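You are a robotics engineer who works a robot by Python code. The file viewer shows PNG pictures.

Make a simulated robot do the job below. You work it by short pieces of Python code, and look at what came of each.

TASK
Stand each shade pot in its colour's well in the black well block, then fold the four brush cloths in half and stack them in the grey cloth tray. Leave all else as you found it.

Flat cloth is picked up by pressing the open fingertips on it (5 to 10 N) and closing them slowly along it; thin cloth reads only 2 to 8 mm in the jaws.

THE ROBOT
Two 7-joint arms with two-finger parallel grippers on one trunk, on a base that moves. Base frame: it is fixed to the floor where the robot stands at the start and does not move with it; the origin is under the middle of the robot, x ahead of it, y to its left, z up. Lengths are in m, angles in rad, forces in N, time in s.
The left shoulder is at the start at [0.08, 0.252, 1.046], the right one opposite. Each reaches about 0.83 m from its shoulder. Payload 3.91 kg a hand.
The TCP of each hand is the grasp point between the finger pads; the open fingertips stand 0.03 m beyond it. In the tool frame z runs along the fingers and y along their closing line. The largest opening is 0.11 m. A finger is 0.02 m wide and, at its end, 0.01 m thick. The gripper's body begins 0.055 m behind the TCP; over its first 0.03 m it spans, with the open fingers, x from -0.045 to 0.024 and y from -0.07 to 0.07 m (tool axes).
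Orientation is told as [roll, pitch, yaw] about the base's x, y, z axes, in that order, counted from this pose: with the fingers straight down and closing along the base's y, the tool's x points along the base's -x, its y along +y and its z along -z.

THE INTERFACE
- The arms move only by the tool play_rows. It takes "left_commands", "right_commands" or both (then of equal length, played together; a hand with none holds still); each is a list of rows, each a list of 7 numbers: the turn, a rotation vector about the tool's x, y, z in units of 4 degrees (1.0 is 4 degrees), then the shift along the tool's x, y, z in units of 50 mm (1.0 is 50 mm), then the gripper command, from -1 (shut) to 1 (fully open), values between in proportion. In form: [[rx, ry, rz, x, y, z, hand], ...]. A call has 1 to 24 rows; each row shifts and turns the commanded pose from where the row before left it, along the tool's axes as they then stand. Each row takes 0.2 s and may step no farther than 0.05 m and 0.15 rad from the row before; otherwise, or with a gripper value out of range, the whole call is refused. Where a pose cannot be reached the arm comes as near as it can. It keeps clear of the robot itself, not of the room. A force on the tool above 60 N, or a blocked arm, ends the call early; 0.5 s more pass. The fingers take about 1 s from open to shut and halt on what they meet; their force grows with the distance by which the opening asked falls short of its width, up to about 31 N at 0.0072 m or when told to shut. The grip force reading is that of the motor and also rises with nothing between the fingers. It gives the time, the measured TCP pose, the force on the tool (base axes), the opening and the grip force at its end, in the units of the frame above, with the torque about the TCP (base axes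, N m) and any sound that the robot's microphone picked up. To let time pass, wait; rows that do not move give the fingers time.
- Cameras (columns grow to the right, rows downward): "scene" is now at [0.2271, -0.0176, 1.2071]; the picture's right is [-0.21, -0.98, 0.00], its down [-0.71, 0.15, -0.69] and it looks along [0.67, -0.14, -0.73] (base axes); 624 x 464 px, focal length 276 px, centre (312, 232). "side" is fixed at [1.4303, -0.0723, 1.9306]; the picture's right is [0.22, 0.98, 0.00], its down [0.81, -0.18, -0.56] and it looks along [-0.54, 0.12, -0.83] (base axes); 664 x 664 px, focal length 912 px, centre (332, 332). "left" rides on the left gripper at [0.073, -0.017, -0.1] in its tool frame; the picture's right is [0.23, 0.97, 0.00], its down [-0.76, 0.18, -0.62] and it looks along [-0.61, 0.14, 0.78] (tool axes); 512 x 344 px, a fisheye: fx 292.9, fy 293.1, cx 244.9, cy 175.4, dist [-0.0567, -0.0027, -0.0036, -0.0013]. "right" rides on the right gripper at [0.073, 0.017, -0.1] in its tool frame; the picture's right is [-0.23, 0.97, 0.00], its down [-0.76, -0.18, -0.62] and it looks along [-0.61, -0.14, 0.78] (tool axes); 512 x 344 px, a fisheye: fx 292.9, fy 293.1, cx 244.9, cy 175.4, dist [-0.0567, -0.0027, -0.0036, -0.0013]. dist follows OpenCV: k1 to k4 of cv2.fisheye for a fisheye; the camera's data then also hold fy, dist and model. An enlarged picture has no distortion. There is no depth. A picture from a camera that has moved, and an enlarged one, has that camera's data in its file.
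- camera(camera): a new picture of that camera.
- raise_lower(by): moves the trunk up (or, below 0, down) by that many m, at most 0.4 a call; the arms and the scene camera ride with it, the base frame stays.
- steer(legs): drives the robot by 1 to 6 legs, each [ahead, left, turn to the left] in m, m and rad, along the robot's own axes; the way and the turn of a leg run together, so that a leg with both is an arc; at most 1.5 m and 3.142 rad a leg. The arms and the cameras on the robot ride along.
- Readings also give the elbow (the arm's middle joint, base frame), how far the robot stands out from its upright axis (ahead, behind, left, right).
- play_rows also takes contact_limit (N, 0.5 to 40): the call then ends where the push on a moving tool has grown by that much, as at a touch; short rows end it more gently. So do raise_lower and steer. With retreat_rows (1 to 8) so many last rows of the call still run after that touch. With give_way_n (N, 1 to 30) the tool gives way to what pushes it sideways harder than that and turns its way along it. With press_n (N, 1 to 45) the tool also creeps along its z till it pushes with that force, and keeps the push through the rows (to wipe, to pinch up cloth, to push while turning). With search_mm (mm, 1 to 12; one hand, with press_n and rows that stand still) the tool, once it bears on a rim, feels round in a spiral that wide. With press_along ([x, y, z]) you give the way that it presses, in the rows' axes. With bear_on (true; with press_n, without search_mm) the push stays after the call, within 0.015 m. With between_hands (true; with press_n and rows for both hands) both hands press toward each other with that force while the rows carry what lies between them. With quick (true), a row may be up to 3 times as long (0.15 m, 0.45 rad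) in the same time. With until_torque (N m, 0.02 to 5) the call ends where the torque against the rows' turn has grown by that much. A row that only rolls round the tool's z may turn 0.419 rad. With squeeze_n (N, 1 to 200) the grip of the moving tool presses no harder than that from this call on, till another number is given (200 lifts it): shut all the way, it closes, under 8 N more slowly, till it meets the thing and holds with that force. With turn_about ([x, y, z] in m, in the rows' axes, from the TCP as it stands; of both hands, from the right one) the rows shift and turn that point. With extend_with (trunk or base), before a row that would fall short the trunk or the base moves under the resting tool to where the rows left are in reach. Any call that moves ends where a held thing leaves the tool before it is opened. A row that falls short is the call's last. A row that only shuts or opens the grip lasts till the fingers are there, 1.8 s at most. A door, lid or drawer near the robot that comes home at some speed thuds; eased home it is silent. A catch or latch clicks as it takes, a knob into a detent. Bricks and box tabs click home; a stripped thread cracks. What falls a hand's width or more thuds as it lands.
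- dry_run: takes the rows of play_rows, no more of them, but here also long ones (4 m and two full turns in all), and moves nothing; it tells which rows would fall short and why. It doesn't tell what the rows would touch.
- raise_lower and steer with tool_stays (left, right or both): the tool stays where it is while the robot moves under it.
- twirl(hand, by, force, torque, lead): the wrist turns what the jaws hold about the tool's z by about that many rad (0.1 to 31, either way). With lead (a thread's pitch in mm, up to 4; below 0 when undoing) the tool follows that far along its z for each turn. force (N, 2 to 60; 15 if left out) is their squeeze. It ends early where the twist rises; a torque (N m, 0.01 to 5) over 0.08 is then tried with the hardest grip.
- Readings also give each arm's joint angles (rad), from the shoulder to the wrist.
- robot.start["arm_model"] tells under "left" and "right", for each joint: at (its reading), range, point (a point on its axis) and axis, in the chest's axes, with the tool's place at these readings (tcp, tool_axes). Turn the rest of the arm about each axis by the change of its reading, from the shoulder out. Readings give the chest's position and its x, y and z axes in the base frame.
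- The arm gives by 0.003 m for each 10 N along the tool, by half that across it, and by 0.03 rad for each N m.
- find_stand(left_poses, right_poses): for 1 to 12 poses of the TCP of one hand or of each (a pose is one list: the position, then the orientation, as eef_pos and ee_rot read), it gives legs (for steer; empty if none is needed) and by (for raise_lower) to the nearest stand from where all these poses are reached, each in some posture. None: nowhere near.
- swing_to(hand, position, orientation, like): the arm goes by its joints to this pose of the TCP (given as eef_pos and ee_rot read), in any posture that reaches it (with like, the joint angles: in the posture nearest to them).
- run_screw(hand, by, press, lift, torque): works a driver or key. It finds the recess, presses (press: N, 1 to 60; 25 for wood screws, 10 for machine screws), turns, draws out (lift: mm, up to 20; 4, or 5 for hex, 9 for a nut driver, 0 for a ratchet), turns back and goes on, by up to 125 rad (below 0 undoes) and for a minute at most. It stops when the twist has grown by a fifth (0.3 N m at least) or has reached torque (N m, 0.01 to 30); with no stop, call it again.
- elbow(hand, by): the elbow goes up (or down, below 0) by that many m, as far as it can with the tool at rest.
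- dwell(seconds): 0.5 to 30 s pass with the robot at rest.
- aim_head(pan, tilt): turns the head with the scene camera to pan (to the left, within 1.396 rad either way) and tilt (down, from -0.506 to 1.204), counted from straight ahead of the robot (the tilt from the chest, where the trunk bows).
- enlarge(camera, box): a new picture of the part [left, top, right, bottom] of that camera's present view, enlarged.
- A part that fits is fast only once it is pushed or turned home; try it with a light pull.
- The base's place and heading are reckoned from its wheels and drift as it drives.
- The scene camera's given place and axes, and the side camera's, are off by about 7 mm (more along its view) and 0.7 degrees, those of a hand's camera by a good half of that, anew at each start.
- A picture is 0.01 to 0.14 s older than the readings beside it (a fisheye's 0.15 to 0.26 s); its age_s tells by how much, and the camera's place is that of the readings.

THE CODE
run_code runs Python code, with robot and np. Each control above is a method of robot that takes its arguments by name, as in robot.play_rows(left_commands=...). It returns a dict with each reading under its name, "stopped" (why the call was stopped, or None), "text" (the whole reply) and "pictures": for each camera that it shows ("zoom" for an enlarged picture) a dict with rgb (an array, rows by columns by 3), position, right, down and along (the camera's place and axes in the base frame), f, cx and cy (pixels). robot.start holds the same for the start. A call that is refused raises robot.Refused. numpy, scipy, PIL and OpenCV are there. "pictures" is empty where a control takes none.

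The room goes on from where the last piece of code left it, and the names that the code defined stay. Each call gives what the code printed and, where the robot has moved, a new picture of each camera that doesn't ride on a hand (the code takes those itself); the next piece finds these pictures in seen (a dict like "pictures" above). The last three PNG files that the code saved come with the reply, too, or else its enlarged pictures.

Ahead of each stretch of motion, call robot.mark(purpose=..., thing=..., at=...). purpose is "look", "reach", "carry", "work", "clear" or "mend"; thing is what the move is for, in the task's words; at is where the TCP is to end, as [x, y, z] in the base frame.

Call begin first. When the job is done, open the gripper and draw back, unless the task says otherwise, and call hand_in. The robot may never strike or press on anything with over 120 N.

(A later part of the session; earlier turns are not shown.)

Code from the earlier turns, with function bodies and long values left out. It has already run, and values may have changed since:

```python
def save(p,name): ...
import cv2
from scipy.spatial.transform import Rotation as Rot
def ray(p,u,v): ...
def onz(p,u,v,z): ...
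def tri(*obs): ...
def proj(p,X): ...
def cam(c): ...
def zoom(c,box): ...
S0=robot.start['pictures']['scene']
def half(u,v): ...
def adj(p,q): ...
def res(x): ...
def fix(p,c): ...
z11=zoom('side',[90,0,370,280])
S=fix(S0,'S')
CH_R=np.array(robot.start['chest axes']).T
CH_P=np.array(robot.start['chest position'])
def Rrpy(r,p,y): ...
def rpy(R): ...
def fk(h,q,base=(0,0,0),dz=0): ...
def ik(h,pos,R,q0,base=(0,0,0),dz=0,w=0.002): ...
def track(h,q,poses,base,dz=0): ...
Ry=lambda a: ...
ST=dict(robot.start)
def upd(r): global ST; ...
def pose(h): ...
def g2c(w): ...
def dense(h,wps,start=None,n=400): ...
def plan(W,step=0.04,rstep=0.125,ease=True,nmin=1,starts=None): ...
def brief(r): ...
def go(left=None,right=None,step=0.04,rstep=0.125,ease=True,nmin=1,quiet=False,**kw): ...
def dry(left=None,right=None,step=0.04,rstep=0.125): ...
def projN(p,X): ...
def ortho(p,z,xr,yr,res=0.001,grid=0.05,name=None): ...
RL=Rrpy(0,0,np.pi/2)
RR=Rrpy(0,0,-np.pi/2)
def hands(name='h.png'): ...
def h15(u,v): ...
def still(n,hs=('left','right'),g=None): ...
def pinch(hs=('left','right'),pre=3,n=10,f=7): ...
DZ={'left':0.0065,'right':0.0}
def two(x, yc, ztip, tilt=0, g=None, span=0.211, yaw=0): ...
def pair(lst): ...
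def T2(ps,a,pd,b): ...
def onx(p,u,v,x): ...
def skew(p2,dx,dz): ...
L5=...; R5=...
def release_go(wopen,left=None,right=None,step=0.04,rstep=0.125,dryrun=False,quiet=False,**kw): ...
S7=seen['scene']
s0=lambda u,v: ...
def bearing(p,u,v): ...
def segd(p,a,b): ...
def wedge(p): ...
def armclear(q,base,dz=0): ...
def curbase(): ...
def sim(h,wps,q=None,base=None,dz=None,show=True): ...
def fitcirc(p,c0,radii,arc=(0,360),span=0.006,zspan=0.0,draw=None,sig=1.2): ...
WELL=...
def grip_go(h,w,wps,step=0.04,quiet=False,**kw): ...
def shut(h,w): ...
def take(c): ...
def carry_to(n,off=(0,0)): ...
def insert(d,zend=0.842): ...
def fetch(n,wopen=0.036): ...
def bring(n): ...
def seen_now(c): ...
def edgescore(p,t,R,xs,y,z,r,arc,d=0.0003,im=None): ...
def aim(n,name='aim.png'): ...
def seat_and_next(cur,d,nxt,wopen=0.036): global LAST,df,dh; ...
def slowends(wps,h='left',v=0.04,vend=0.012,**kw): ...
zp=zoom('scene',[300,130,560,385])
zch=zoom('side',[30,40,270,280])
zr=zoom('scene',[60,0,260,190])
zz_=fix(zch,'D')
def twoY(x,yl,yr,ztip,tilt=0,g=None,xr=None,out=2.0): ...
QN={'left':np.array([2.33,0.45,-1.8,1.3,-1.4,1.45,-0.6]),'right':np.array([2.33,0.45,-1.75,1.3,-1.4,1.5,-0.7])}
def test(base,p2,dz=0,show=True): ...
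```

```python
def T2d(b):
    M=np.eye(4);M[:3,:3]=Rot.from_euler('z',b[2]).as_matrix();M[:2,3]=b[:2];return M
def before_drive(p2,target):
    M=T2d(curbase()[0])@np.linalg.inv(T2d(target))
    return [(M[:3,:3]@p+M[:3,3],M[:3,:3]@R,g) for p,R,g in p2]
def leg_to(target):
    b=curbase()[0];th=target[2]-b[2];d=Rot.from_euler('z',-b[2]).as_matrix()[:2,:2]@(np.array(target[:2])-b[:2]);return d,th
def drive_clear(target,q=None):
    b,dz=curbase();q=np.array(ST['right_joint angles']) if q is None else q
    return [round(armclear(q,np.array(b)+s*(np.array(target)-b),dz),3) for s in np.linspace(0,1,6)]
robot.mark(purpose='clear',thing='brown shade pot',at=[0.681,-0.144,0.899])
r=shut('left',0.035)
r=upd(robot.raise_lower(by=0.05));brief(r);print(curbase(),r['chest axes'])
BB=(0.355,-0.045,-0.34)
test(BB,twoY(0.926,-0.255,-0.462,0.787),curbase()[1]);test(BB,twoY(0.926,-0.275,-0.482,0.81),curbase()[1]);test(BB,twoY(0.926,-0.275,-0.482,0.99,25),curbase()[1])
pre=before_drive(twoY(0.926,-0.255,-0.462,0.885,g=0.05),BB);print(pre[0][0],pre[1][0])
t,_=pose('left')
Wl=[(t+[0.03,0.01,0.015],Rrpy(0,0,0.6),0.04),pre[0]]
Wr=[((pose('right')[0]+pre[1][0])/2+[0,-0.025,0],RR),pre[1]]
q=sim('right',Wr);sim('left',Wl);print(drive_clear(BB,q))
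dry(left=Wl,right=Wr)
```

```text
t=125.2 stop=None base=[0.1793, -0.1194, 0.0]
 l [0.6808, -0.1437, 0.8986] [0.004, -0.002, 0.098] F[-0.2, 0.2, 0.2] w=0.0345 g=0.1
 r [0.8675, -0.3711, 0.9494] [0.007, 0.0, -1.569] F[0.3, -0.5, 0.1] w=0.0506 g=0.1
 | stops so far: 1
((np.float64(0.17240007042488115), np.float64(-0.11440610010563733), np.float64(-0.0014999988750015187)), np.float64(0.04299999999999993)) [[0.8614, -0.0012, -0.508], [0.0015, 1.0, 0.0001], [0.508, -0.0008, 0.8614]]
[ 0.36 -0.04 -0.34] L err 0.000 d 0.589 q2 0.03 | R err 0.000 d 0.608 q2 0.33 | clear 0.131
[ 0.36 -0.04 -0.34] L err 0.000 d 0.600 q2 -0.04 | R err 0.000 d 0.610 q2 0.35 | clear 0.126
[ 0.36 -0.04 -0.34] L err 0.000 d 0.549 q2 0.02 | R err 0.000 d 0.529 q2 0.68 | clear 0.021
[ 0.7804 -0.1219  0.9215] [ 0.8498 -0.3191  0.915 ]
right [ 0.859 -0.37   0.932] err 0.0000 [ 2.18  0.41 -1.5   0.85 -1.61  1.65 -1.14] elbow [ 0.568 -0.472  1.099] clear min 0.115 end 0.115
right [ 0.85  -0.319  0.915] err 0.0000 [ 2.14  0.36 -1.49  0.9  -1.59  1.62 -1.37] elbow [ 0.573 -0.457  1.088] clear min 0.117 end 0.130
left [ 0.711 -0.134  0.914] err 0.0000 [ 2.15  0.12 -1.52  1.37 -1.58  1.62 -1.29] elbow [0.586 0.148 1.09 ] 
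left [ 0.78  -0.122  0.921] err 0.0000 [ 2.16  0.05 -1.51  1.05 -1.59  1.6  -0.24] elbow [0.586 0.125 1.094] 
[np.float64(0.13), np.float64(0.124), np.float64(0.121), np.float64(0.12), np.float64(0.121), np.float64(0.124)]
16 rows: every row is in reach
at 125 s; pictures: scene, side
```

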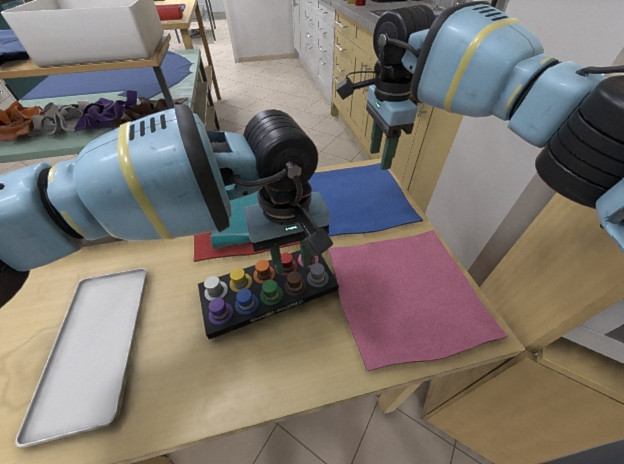

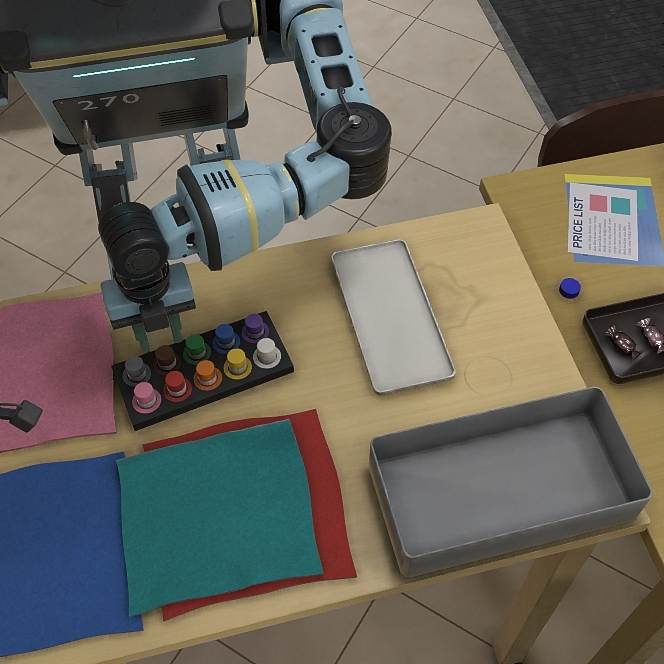

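```python
def curbase():
    global CH_R,CH_P
    x,y,th=ST['robot x, y, heading'];Rb=Rot.from_euler('z',-th).as_matrix()
    CH_R=Rb@np.array(ST['chest axes']).T;CH_P=Rb@(np.array(ST['chest position'])-[x,y,0])
    return (x,y,th),0.0
print(curbase(),CH_P,fk('right',np.array(ST['right_joint angles']),*curbase())[0],pose('right')[0])
BB=(0.36,-0.05,-0.34)
test(BB,twoY(0.926,-0.255,-0.462,0.787));test(BB,twoY(0.926,-0.275,-0.482,0.81));test(BB,twoY(0.94,-0.255,-0.462,0.95,0))
pre=before_drive(twoY(0.926,-0.255,-0.462,0.875,g=0.05),BB);print(pre[0][0],pre[1][0])
Wl=[(t+[0.03,0.01,0.015],Rrpy(0,0,0.6),0.04),pre[0]]
pr=pose('right')[0]
Wr=[(pr+0.25*(pre[1][0]-pr),Rrpy(0,0,-1.47)),pre[1]]
q=sim('right',Wr);cl=drive_clear(BB,q);print(cl)
tx=robot.dry_run(**plan(dict(left=Wl,right=Wr)))['text'];print(tx)
if 'every row' in tx and min(cl)>0.1:
    robot.mark(purpose='reach',thing='blue brush cloth',at=[0.926,-0.255,0.91])
    r=go(left=Wl,right=Wr)
    print(ST['right_elbow'],drive_clear(BB),leg_to(BB))
```

```text
((0.1793, -0.1194, 0.0), 0.0) [0.0557 0.0049 1.0996] [ 0.8676 -0.3716  0.9501] [ 0.8675 -0.3711  0.9494]
[ 0.36 -0.05 -0.34] L err 0.000 d 0.589 q2 0.02 | R err 0.000 d 0.608 q2 0.33 | clear 0.133
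[ 0.36 -0.05 -0.34] L err 0.000 d 0.601 q2 -0.05 | R err 0.000 d 0.611 q2 0.35 | clear 0.128
[ 0.36 -0.05 -0.34] L err 0.000 d 0.600 q2 0.01 | R err 0.000 d 0.621 q2 0.26 | clear 0.151
[ 0.7809 -0.1229  0.9115] [ 0.8506 -0.32    0.905 ]
right [ 0.863 -0.358  0.938] err 0.0000 [ 2.14  0.37 -1.5   0.8  -1.6   1.65 -1.24] elbow [ 0.573 -0.459  1.104] clear min 0.127 end 0.127
right [ 0.851 -0.32   0.905] err 0.0000 [ 2.08  0.36 -1.5   0.9  -1.59  1.6  -1.37] elbow [ 0.573 -0.457  1.085] clear min 0.127 end 0.129
[np.float64(0.129), np.float64(0.124), np.float64(0.121), np.float64(0.12), np.float64(0.122), np.float64(0.125)]
every row is in reach
t=128.9 stop=None base=[0.1793, -0.1194, 0.0]
 l [0.7806, -0.1229, 0.9116] [0.007, 0.033, 1.914] F[-0.3, 0.3, 0.2] w=0.0497 g=0.1
 r [0.8505, -0.3201, 0.9053] [0.002, 0.033, -1.229] F[0.1, -0.1, -0.1] w=0.0506 g=0.1
 | left joints allow a turn about the tool's z of: [2.618, -3.142] | right joints allow a turn about the tool's z of: [4.363, -1.571] | stops so far: 1
[0.573, -0.458, 1.0849] [np.float64(0.129), np.float64(0.124), np.float64(0.121), np.float64(0.12), np.float64(0.121), np.float64(0.124)] (array([0.1807, 0.0694]), -0.34)
at 129 s; pictures: scene, side
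```

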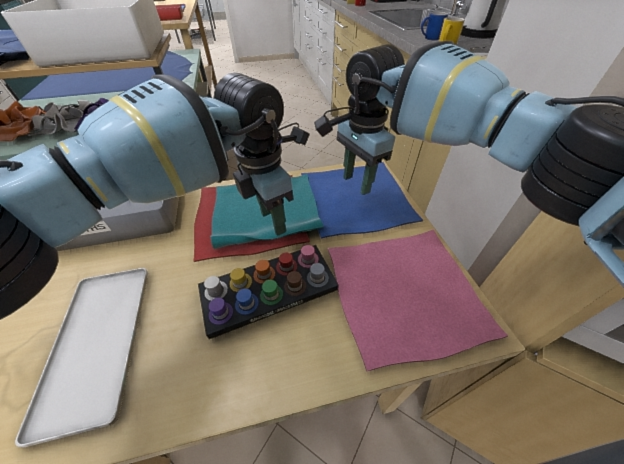

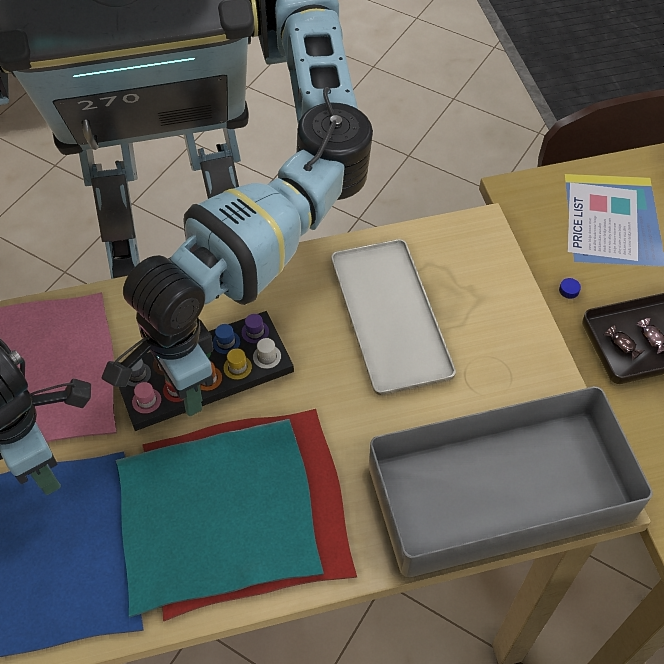

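```python
def arc_leg(target):
    d,th=leg_to(target)
    V=np.eye(2) if abs(th)<1e-4 else np.array([[np.sin(th),-(1-np.cos(th))],[1-np.cos(th),np.sin(th)]])/th
    a=np.linalg.solve(V,d);return [float(a[0]),float(a[1]),float(th)]
print(arc_leg(BB))
r=upd(robot.steer(legs=[arc_leg(BB)]));brief(r);print(ST['right_elbow'],armclear(np.array(ST['right_joint angles']),*curbase()))
L8,R8=hands()
zp=zoom('scene',[100,130,400,355]);save(zp,'zp.png')
```

```text
[0.16715789357673158, 0.09944915503168333, -0.34]
t=130.3 stop=None base=[0.3676, -0.0473, -0.369]
 l [0.9256, -0.2701, 0.9106] [0.005, 0.033, 1.545] F[0.2, 0.0, 0.2] w=0.0497 g=0.1
 r [0.9201, -0.4794, 0.9045] [0.0, 0.035, -1.595] F[0.3, -0.3, 0.0] w=0.0506 g=0.0
 | stops so far: 1
[0.6101, -0.5081, 1.085] 0.11579879435511918
at 130 s; pictures: scene, side, h.png, zp.png
```

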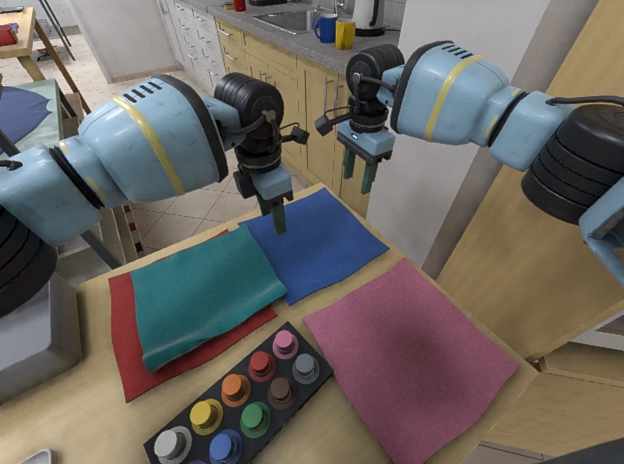

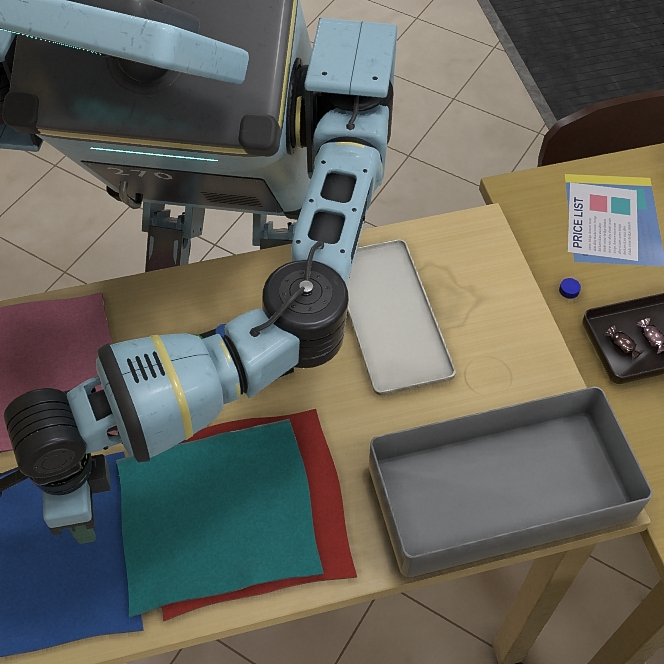

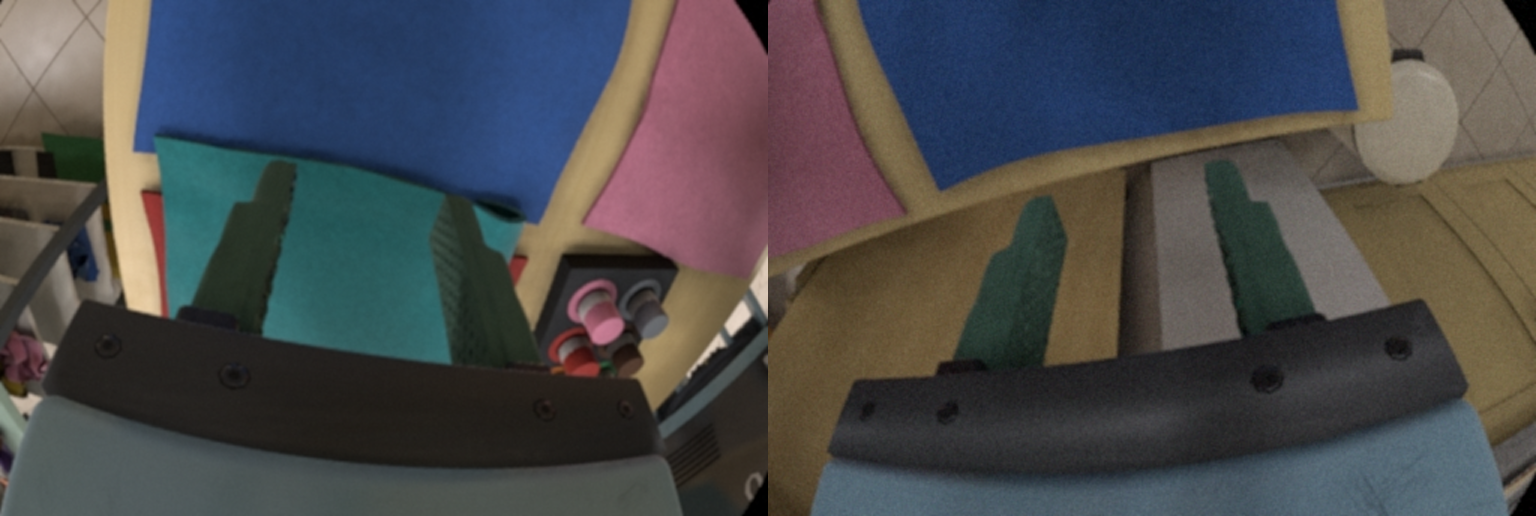

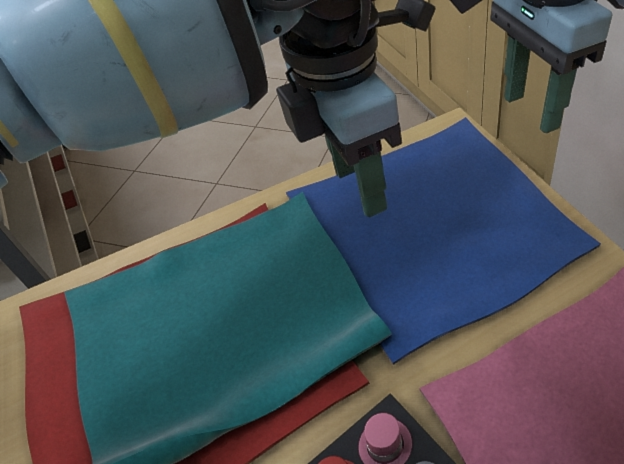

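```python
zr_=zoom('right',[150,60,360,200]);zl_=zoom('left',[150,60,360,200]);save(np.hstack([zl_['rgb'],zr_['rgb']]),'zz.png')
ZS={'left':0.7925,'right':0.7865}
cl=[onz(L8,*h15(*a),ZS['left']) for a in[(538,225),(133,151)]];cr=[onz(R8,*h15(*a),ZS['right']) for a in[(942,190),(1358,109)]]
print('L',cl,np.mean(cl,0),np.linalg.norm(cl[0]-cl[1]));print('R',cr,np.mean(cr,0),np.linalg.norm(cr[0]-cr[1]))
print('teal edge',[onz(L8,*h15(*a),0.796) for a in[(157,137),(300,158),(400,180),(523,222)]])
print('blue R edge',[onz(R8,*h15(*a),ZS['right']) for a in[(1050,155),(1130,139),(1250,119)]])
f=fix(zp,'S');cs=[onz(f,*a,0.792) for a in[(394,361),(286,193),(600,242),(467,118)]];print('S',cs,np.mean(cs[:2],0),np.mean(cs[2:],0))
print('pink pot by scene',onz(f,384,429,0.836),'by left',onz(L8,*h15(603,325),0.837),WELL['pink'])
```

```text
L [array([ 0.81  , -0.2317,  0.7925]), array([ 1.0607, -0.2363,  0.7925])] [ 0.9353 -0.234   0.7925] 0.25076107021940924
R [array([ 0.7959, -0.4844,  0.7865]), array([ 1.0459, -0.493 ,  0.7865])] [ 0.9209 -0.4887  0.7865] 0.25014045632180915
teal edge [array([ 1.0422, -0.2482,  0.796 ]), array([ 0.9583, -0.2462,  0.796 ]), array([ 0.903 , -0.2434,  0.796 ]), array([ 0.8229, -0.2332,  0.796 ])]
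blue R edge [array([ 0.8693, -0.4839,  0.7865]), array([ 0.9142, -0.4867,  0.7865]), array([ 0.9797, -0.4895,  0.7865])]
S [array([ 0.7991, -0.232 ,  0.792 ]), array([ 1.0477, -0.2329,  0.792 ]), array([ 0.8  , -0.481,  0.792]), array([ 1.0473, -0.483 ,  0.792 ])] [ 0.9234 -0.2324  0.792 ] [ 0.9237 -0.482   0.792 ]
pink pot by scene [ 0.7337 -0.1893  0.836 ] by left [ 0.7553 -0.1949  0.837 ] (0.7345, -0.185)
at 130 s; pictures: zz.png
```

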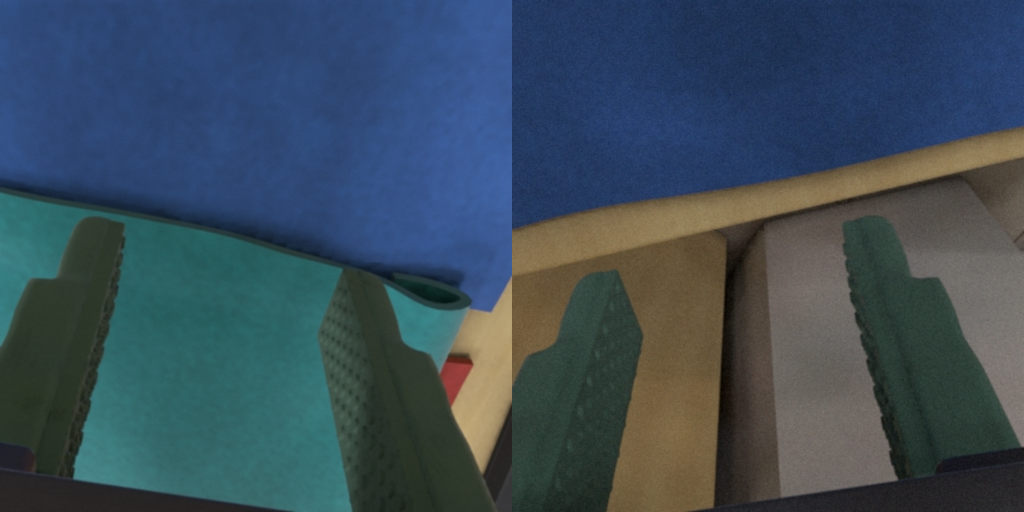

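```python
za=zoom('scene',[245,185,315,240]);zb=zoom('scene',[325,150,395,205]);zd=zoom('side',[50,500,120,570])
def mark_tips(p,h,im):
    t,R=pose(h);w=ST[h+'_gripper_width']
    for sy in(-1,1):
        for sx in(-1,1):
            for e in(0,0.01):
                u,v=proj(p,t+R@[sx*0.01,sy*(w/2+e),0.03]);cv2.circle(im,(int(u),int(v)),3,(255,255,0),-1)
    return im
save(np.hstack([mark_tips(fix(za,'S'),'left',za['rgb'].copy()),mark_tips(fix(zb,'S'),'right',zb['rgb'].copy())]),'zz.png')
save(mark_tips(fix(zd,'D'),'left',zd['rgb'].copy()),'zd.png');print(za['rgb'].shape,za['f'],zd['f'])
```

```text
(464, 624, 3) 2325.2 8652.5
at 130 s; pictures: zz.png, zd.png
```

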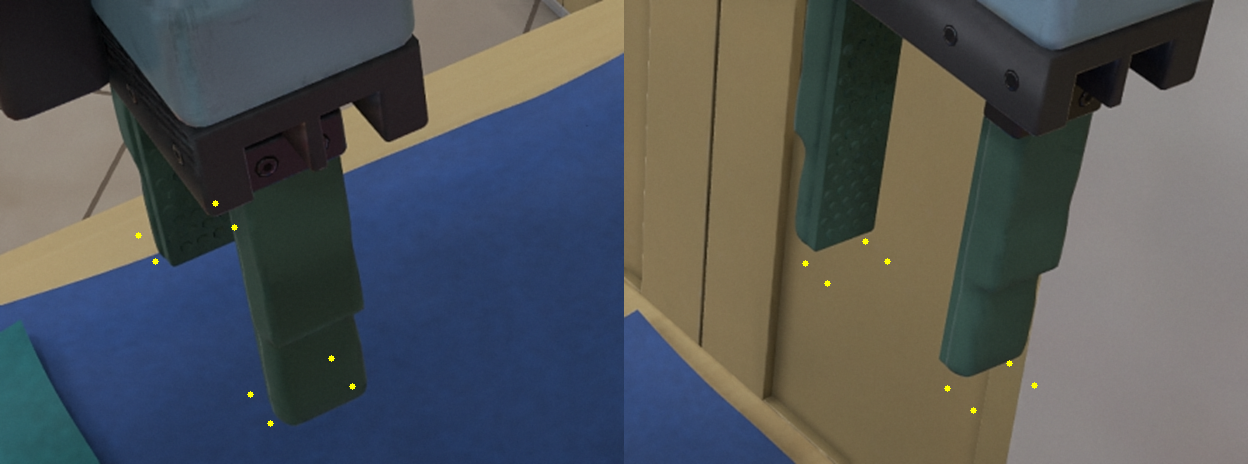

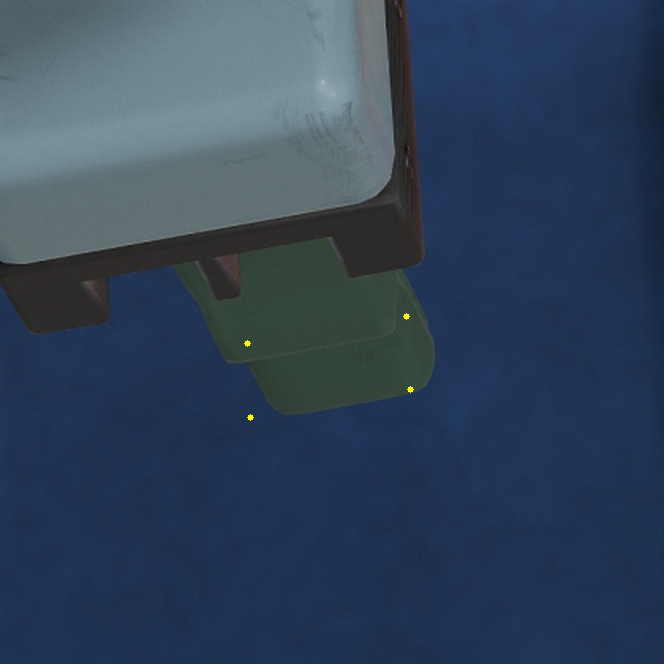

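```python
L9,R9=hands()
print(L8['position'],L9['position'],L8['age_s'],L9['age_s'])
def corner(h,X,hw=25):
    p=cam(h);u,v=proj(p,X);return zoom(h,[max(0,u-hw),max(0,v-hw),min(511,u+hw),min(343,v+hw)])
cz=[corner('left',c) for c in cl]+[corner('right',c) for c in cr]
save(np.hstack([cv2.resize(c['rgb'],(384,384)) for c in cz]),'zz.png');print([c['rgb'].shape for c in cz])
```

```text
[ 0.9439 -0.3417  1.0114] [ 0.9439 -0.3417  1.0114] 0.163 0.163
[(512, 512, 3), (512, 512, 3), (512, 512, 3), (512, 512, 3)]
at 130 s; pictures: h.png, zz.png
```

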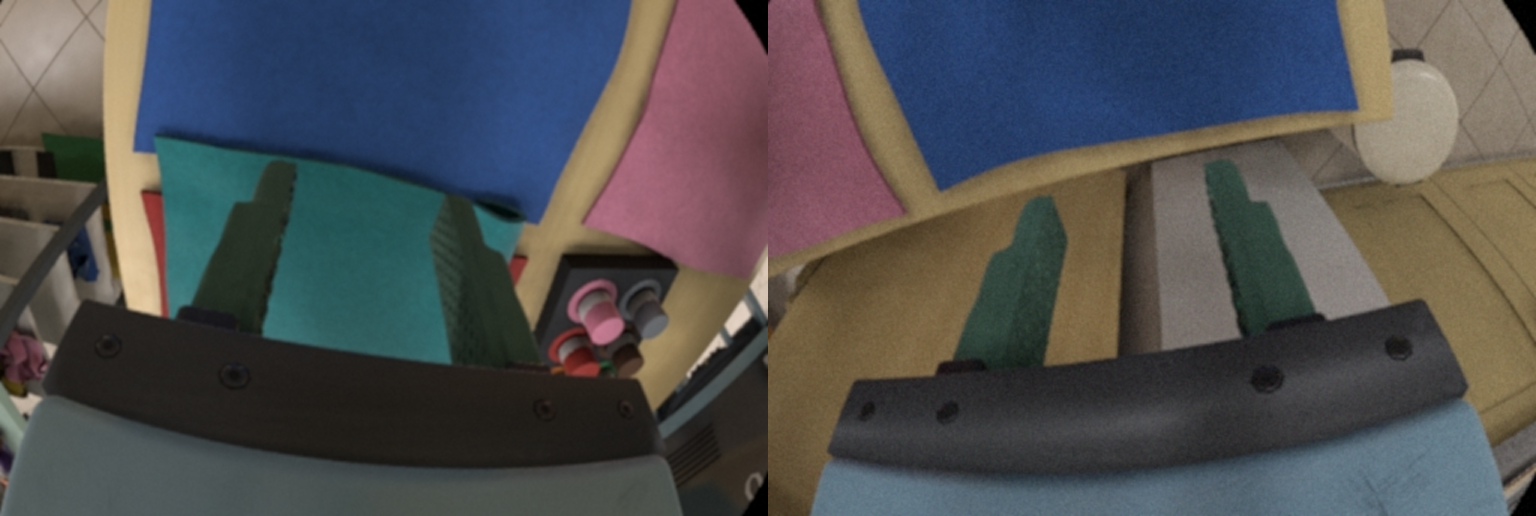

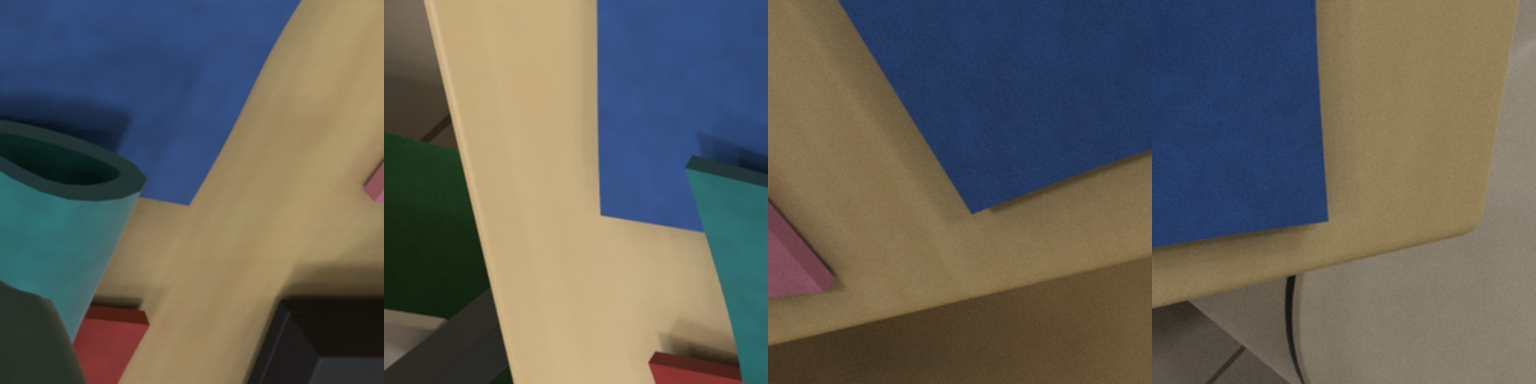

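```python
for h,p in(('left',L9),('right',R9)):
    t,R=pose(h);print(h,R.T@(p['position']-t),R.T@p['right'],R.T@p['down'],R.T@p['along'])
print('L5 wells',[(n,onz(L5,*h15(*a),0.809)[:2]-WELL[n]) for n,a in[('white',(620,258)),('yellow',(652,176)),('orange',(677,84)),('purple',(686,259)),('blue',(713,188))]])
print('R5 wells',[(n,onz(R5,*h15(*a),0.804)[:2]-WELL[n]) for n,a in[('pink',(868,171)),('red',(821,97)),('grey',(819,211))]],onz(R5,*h15(995,148),0.787),onz(R5,*h15(1025,192),0.787),onz(R5,*h15(1484,125),0.787))
k=512/384
c4=[onz(cz[0],191*k,206*k,0.7925),onz(cz[1],(601-384)*k,215*k,0.7925),onz(cz[2],(972-768)*k,214*k,0.7865),onz(cz[3],(1328-1152)*k,221*k,0.7865)]
print('zoom corners',c4)
print('L9 others: pinkFL',onz(L9,*h15(583,223),0.7925),'redNR',onz(L9,*h15(527,258),0.7925),'redFR',onz(L9,*h15(141,190),0.7925),'blockFR',onz(L9,*h15(568,255),0.809),'blockNR',onz(L9,*h15(677,267),0.809))
print('R9 pinkFR',onz(R9,*h15(906,213),0.7865))
print('scene: pinkFL',onz(f,421,388,0.792),'redNR',onz(f,368,383,0.792),'redFR',onz(f,266,204,0.792),'blockFR',onz(f,391,394,0.808))
```

```text
left [ 0.0744 -0.0196 -0.0985] [0.2267 0.974  0.0001] [-0.7617  0.1772 -0.6232] [-0.6071  0.1411  0.7821]
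right [ 0.075   0.0174 -0.1011] [-0.2282  0.9736 -0.0011] [-0.7612 -0.1791 -0.6232] [-0.6069 -0.1414  0.782 ]
L5 wells [('white', array([0.0081, 0.0036])), ('yellow', array([0.0071, 0.004 ])), ('orange', array([0.0066, 0.0056])), ('purple', array([0.0073, 0.0018])), ('blue', array([0.0091, 0.0038]))]
R5 wells [('pink', array([-0.0018, -0.    ])), ('red', array([-0.0018, -0.0005])), ('grey', array([-0.0016,  0.0001]))] [ 0.7915 -0.2008  0.787 ] [ 0.7973 -0.2261  0.787 ] [ 1.0451 -0.2273  0.787 ]
zoom corners [array([ 0.8086, -0.2311,  0.7925]), array([ 1.0607, -0.2354,  0.7925]), array([ 0.7938, -0.4858,  0.7865]), array([ 1.0469, -0.4946,  0.7865])]
L9 others: pinkFL [ 0.778  -0.2407  0.7925] redNR [ 0.807  -0.2063  0.7925] redFR [ 1.0562 -0.2102  0.7925] blockFR [ 0.7899 -0.2244  0.809 ] blockNR [ 0.6849 -0.2349  0.809 ]
R9 pinkFR [ 0.7615 -0.4909  0.7865]
scene: pinkFL [ 0.7645 -0.2388  0.792 ] redNR [ 0.7933 -0.2029  0.792 ] redFR [ 1.0438 -0.2074  0.792 ] blockFR [ 0.7668 -0.2118  0.808 ]
at 130 s; pictures: none, as the robot has not moved
```

```python
rr=robot.camera(camera='left');print([k for k in rr if k!='pictures'], rr.get('left_eef_pos'),rr.get('right_eef_pos'))
def HR(h,yaw=0,tilt=0,out=2.0):
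    s=1 if h=='left' else -1
    return Rot.from_euler('z',yaw).as_matrix()@Ry(-np.radians(tilt))@Rot.from_euler('x',-s*np.radians(out)).as_matrix()@(RL if s>0 else RR)
def tipw(h,x,y,z,yaw=0,tilt=0,g=None,out=2.0):
    R=HR(h,yaw,tilt,out);return (np.array([x,y,z+DZ[h]])-R@[0,0,0.03],R,g)
Wl=[tipw('left',0.931,-0.264,0.80,-0.02)];Wr=[tipw('right',0.922,-0.4725,0.797,-0.02)]
sim('right',Wr)
robot.mark(purpose='reach',thing='blue brush cloth',at=[0.93,-0.263,0.822])
r=go(left=Wl,right=Wr,step=0.03)
L9,R9=hands()
zp=zoom('scene',[220,170,400,310]);save(zp,'zp.png')
zd=zoom('side',[0,440,210,650]);save(zd,'zd.png')
```

```text
['stopped', 'text', 'taken'] None None
right [ 0.922 -0.474  0.827] err 0.0000 [ 1.97  0.34 -1.53  0.86 -1.63  1.48 -1.39] elbow [ 0.615 -0.499  1.046] clear min 0.116 end 0.123
t=131.5 stop=None base=[0.3675, -0.0473, -0.369]
 l [0.9289, -0.263, 0.838] [-0.002, 0.035, 1.551] F[-0.2, 0.2, 0.3] w=0.0497 g=0.1
 r [0.9201, -0.473, 0.8277] [0.002, 0.033, -1.595] F[0.2, 0.0, 0.1] w=0.0506 g=0.1
 | left joints allow a turn about the tool's z of: [2.618, -3.316] | right joints allow a turn about the tool's z of: [4.363, -1.571] | stops so far: 1
at 131 s; pictures: scene, side, h.png, zp.png, zd.png
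```

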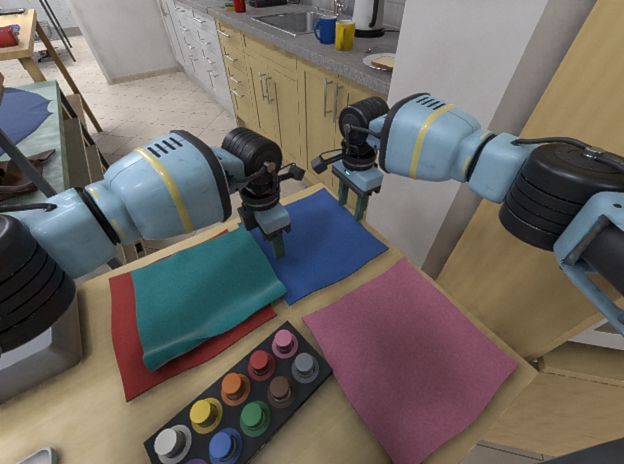

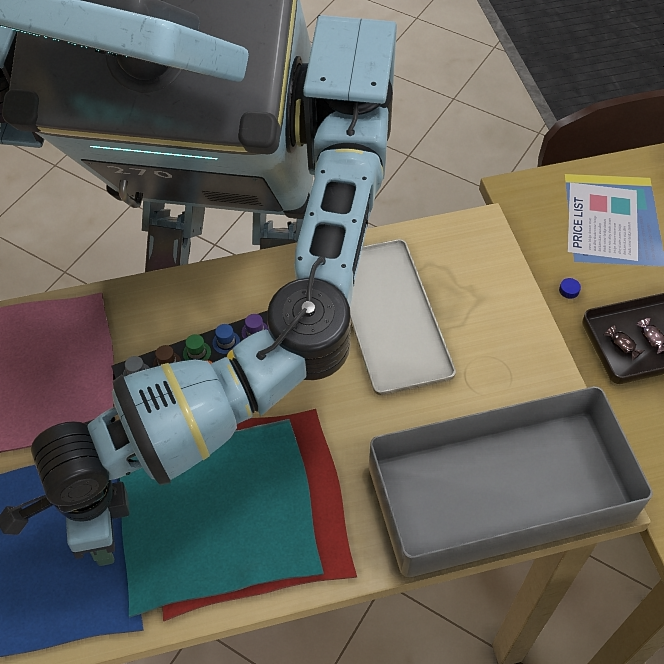

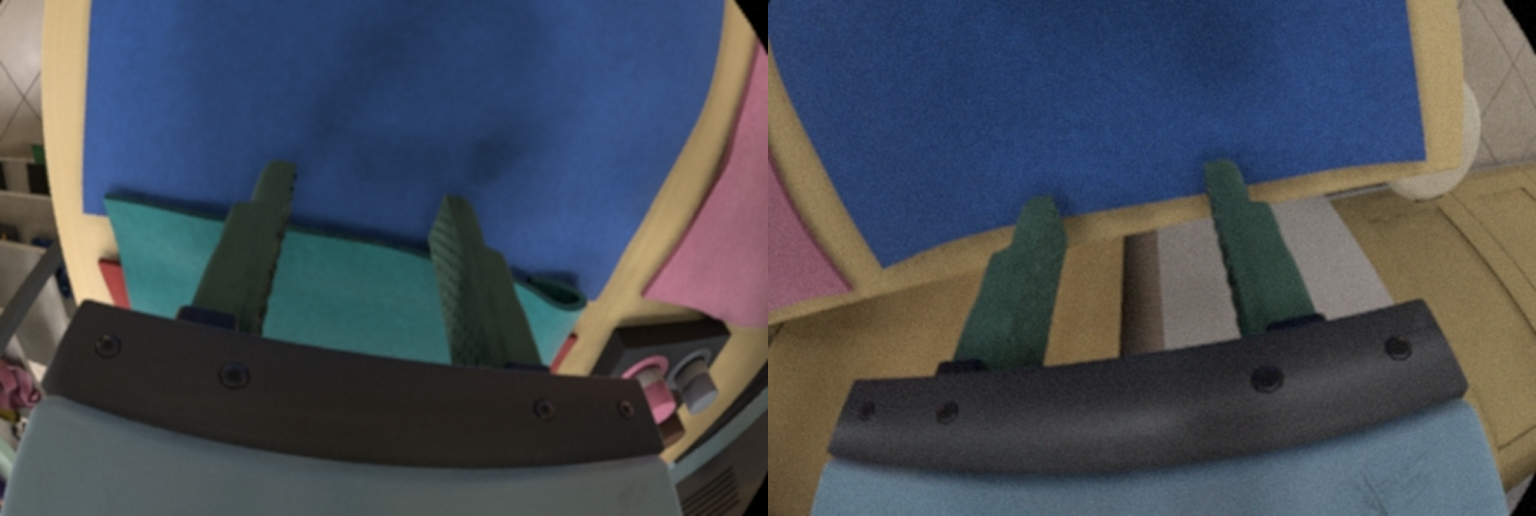

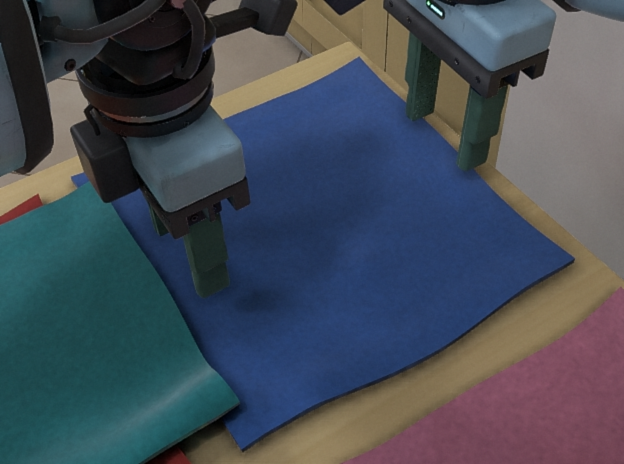

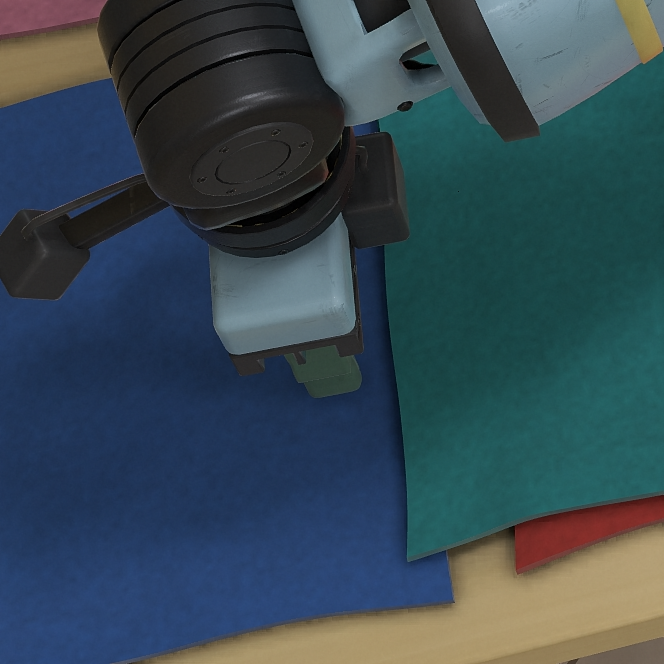

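```python
def centre_err(h,p,near,far,fa,fb):
    t,R=pose(h);zt=t[2]-0.03
    c=[onz(p,*h15(*a),ZS[h]) for a in(near,far)];fi=[onz(p,*h15(*a),zt) for a in(fa,fb)]
    m=np.mean(c,0);fm=np.mean(fi,0);print(h,'corners',c,'len %.4f'%np.linalg.norm(c[0]-c[1]),'fingers',fm,'gap %.4f'%np.linalg.norm(fi[0]-fi[1]),'tcp',t,'mid-fingers x %.4f'%(m[0]-fm[0]));return m[0]-fm[0]
centre_err('left',L9,(594,301),(83,213),(296,165),(444,196))
centre_err('right',R9,(884,268),(1426,160),(1052,197),(1204,165))
print('R edge',[onz(R9,*h15(*a),ZS['right']) for a in[(1070,217),(1140,205),(1200,194)]],'teal',[onz(L9,*h15(*a),0.796) for a in[(295,226),(425,250)]])
f=fix(zp,'S');cs=[onz(f,*a,0.792) for a in[(243,448),(71,177),(574,259),(360,57)]];print(np.mean(cs[:2],0),np.mean(cs[2:],0))
for z in(0.80,0.805): print(z,onz(f,214,293,z),onz(f,474,168,z),onz(f,424,119,z),onz(fix(zd,'D'),336,393,z))
```

```text
left corners [array([ 0.8069, -0.2283,  0.7925]), array([ 1.0568, -0.2298,  0.7925])] len 0.2499 fingers [ 0.932  -0.2732  0.808 ] gap 0.0507 tcp [ 0.9289 -0.263   0.838 ] mid-fingers x -0.0002
right corners [array([ 0.7936, -0.4793,  0.7865]), array([ 1.0443, -0.4842,  0.7865])] len 0.2508 fingers [ 0.9195 -0.4639  0.7977] gap 0.0534 tcp [ 0.9201 -0.473   0.8277] mid-fingers x -0.0005
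R edge [array([ 0.8927, -0.4786,  0.7865]), array([ 0.9201, -0.4804,  0.7865]), array([ 0.9431, -0.4812,  0.7865])] teal [array([ 0.9554, -0.2426,  0.796 ]), array([ 0.9032, -0.2419,  0.796 ])]
[ 0.9235 -0.2323  0.792 ] [ 0.9234 -0.4812  0.792 ]
0.8 [ 0.8961 -0.2669  0.8   ] [ 0.8933 -0.4727  0.8   ] [ 0.9536 -0.4747  0.8   ] [ 0.9599 -0.2627  0.8   ]
0.805 [ 0.8925 -0.2654  0.805 ] [ 0.8897 -0.469   0.805 ] [ 0.9493 -0.4709  0.805 ] [ 0.9619 -0.2619  0.805 ]
at 131 s; pictures: none, as the robot has not moved
```

```python
robot.mark(purpose='work',thing='blue brush cloth',at=[0.929,-0.258,0.822])
tl,Rl=pose('left');tr,Rr=pose('right')
r=go(left=[(np.r_[tl[0],tl[1]+0.005,0.8255],Rl)],right=[(np.r_[tr[0]-0.0004,tr[1]+0.005,0.8195],Rr)],nmin=2,contact_limit=6,quiet=True)
r=pinch(pre=5)
L10,R10=hands()
zp=zoom('scene',[220,170,400,310]);save(zp,'zp.png')
zd=zoom('side',[0,440,210,650]);save(zd,'zd.png')
```

```text
t=141.4 stop=None base=[0.3675, -0.0473, -0.369]
 l [0.9276, -0.2583, 0.8232] [-0.005, 0.035, 1.55] F[-1.2, -0.7, 7.0] w=0.0044 g=31.4
 r [0.9189, -0.4674, 0.8132] [0.007, 0.03, -1.593] F[-0.8, -0.8, 6.8] w=0.0062 g=6.4
 | left joints allow a turn about the tool's z of: [2.618, -3.316] | right joints allow a turn about the tool's z of: [4.363, -1.571] | stops so far: 1
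at 141 s; pictures: scene, side, h.png, zp.png, zd.png
```

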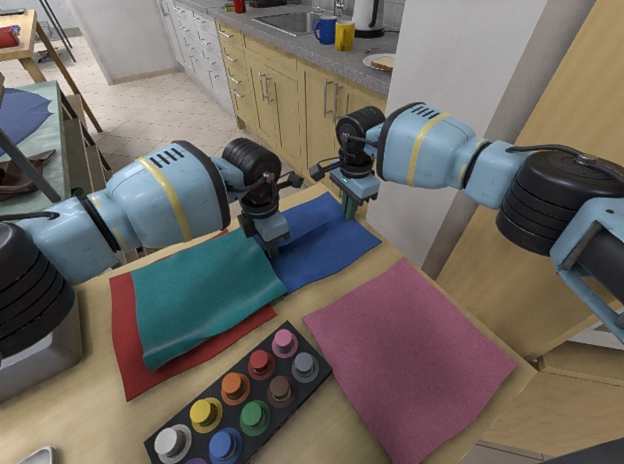

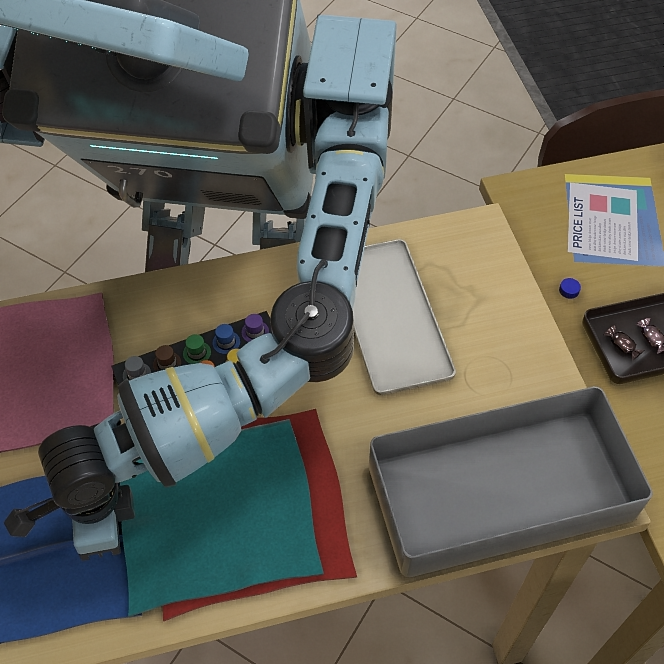

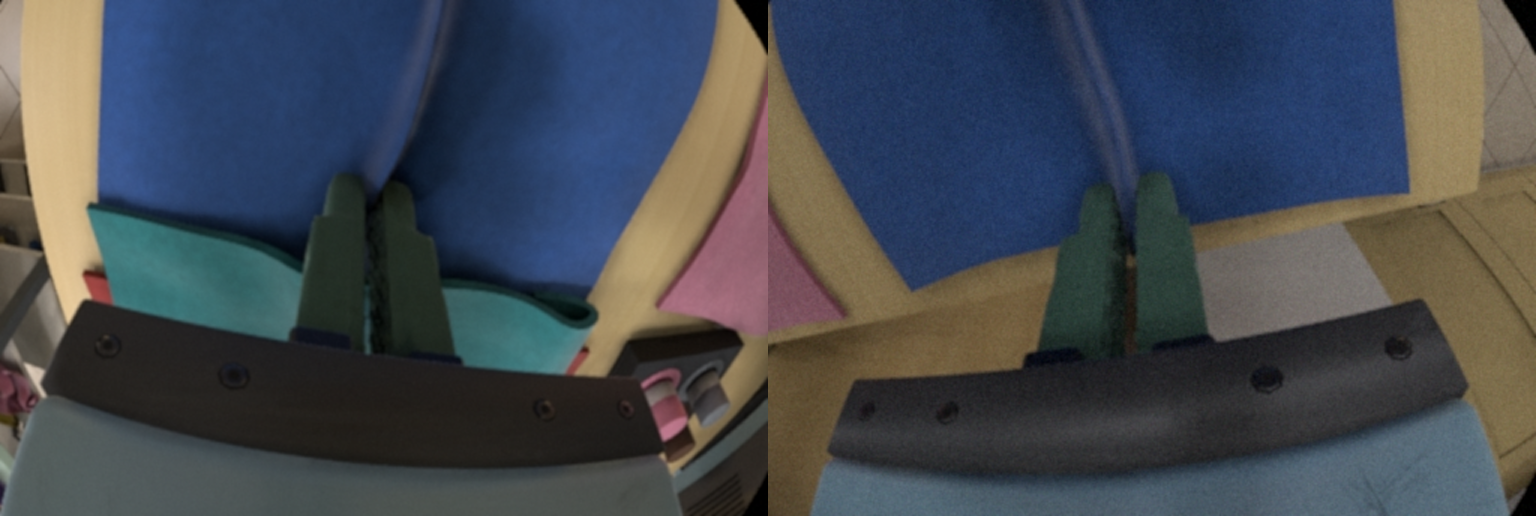

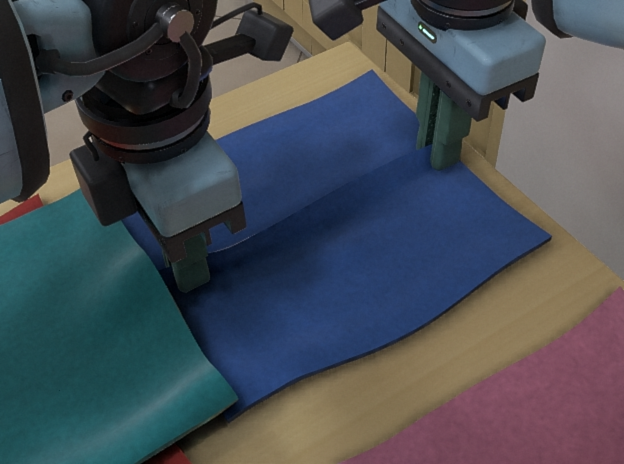

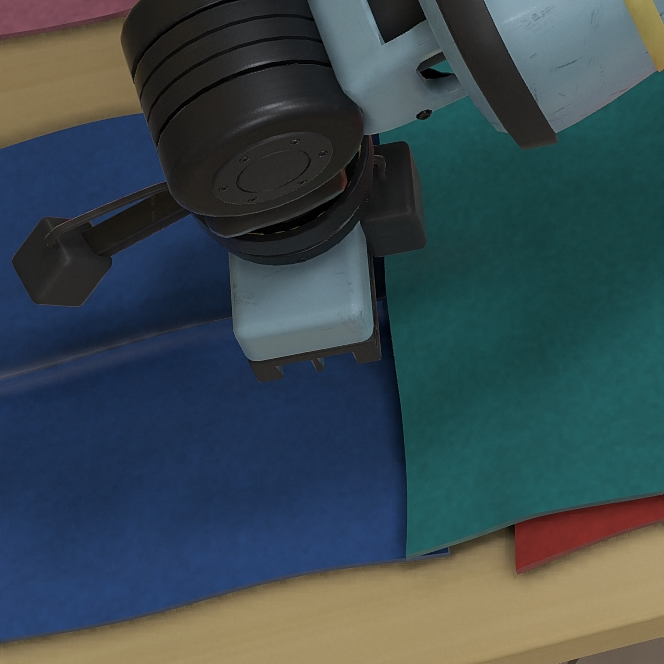

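```python
def rel2(ds):
    tl,Rl=pose('left');tr,Rr=pose('right')
    return dict(left=[(tl+np.array(d),Rl) for d in ds],right=[(tr+np.array(d),Rr) for d in ds])
W=rel2([(0,-0.016,0.012),(0.002,-0.02,0.06),(0.008,-0.012,0.14),(0.018,0.03,0.205)])
sim('right',W['right']);sim('left',W['left'])
tx=robot.dry_run(**plan(W,0.025))['text'];print(tx)
if 'every row' in tx:
    robot.mark(purpose='work',thing='blue brush cloth',at=list(W['left'][-1][0]))
    r=go(**W,step=0.025);print(ST['right_elbow'],armclear(np.array(ST['right_joint angles']),*curbase()))
    L11,R11=hands()
    zp=zoom('scene',[220,110,400,250]);save(zp,'zp.png')
    zd=zoom('side',[0,440,210,650]);save(zd,'zd.png')
```

```text
right [ 0.919 -0.483  0.825] err 0.0000 [ 1.96  0.34 -1.52  0.84 -1.64  1.47 -1.42] elbow [ 0.61  -0.5    1.045] clear min 0.120 end 0.120
right [ 0.921 -0.487  0.873] err 0.0000 [ 2.03  0.35 -1.51  0.85 -1.62  1.55 -1.42] elbow [ 0.611 -0.504  1.069] clear min 0.118 end 0.118
right [ 0.927 -0.479  0.953] err 0.0000 [ 2.16  0.31 -1.48  0.8  -1.58  1.67 -1.42] elbow [ 0.619 -0.493  1.11 ] clear min 0.119 end 0.129
right [ 0.937 -0.437  1.018] err 0.0000 [ 2.26  0.2  -1.46  0.71 -1.55  1.77 -1.39] elbow [ 0.634 -0.459  1.144] clear min 0.134 end 0.160
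left [ 0.928 -0.274  0.835] err 0.0000 [ 1.98  0.02 -1.57  0.97 -1.66  1.46 -0.27] elbow [0.824 0.022 1.05 ] 
left [ 0.93  -0.278  0.883] err 0.0000 [ 2.06  0.01 -1.54  0.97 -1.62  1.54 -0.27] elbow [0.824 0.019 1.075] 
left [ 0.936 -0.27   0.963] err 0.0000 [ 2.18  0.02 -1.48  0.95 -1.56  1.65 -0.29] elbow [0.825 0.023 1.117] 
left [ 0.946 -0.228  1.028] err 0.0000 [ 2.27  0.13 -1.43  1.04 -1.5   1.76 -0.29] elbow [0.835 0.058 1.149] 
every row is in reach
t=144.0 stop=None base=[0.3675, -0.0473, -0.369]
 l [0.9478, -0.2283, 1.0249] [0.0, 0.032, 1.55] F[-0.3, -0.3, -0.1] w=0.0044 g=30.8
 r [0.9382, -0.4386, 1.0139] [0.005, 0.035, -1.594] F[-0.1, 0.4, -0.4] w=0.0057 g=5.2
 | left joints allow a turn about the tool's z of: [2.618, -3.316] | right joints allow a turn about the tool's z of: [4.363, -1.571] | stops so far: 1
[0.6351, -0.46, 1.1411] 0.16018719749463167
at 145 s; pictures: scene, side, h.png, zp.png, zd.png
```

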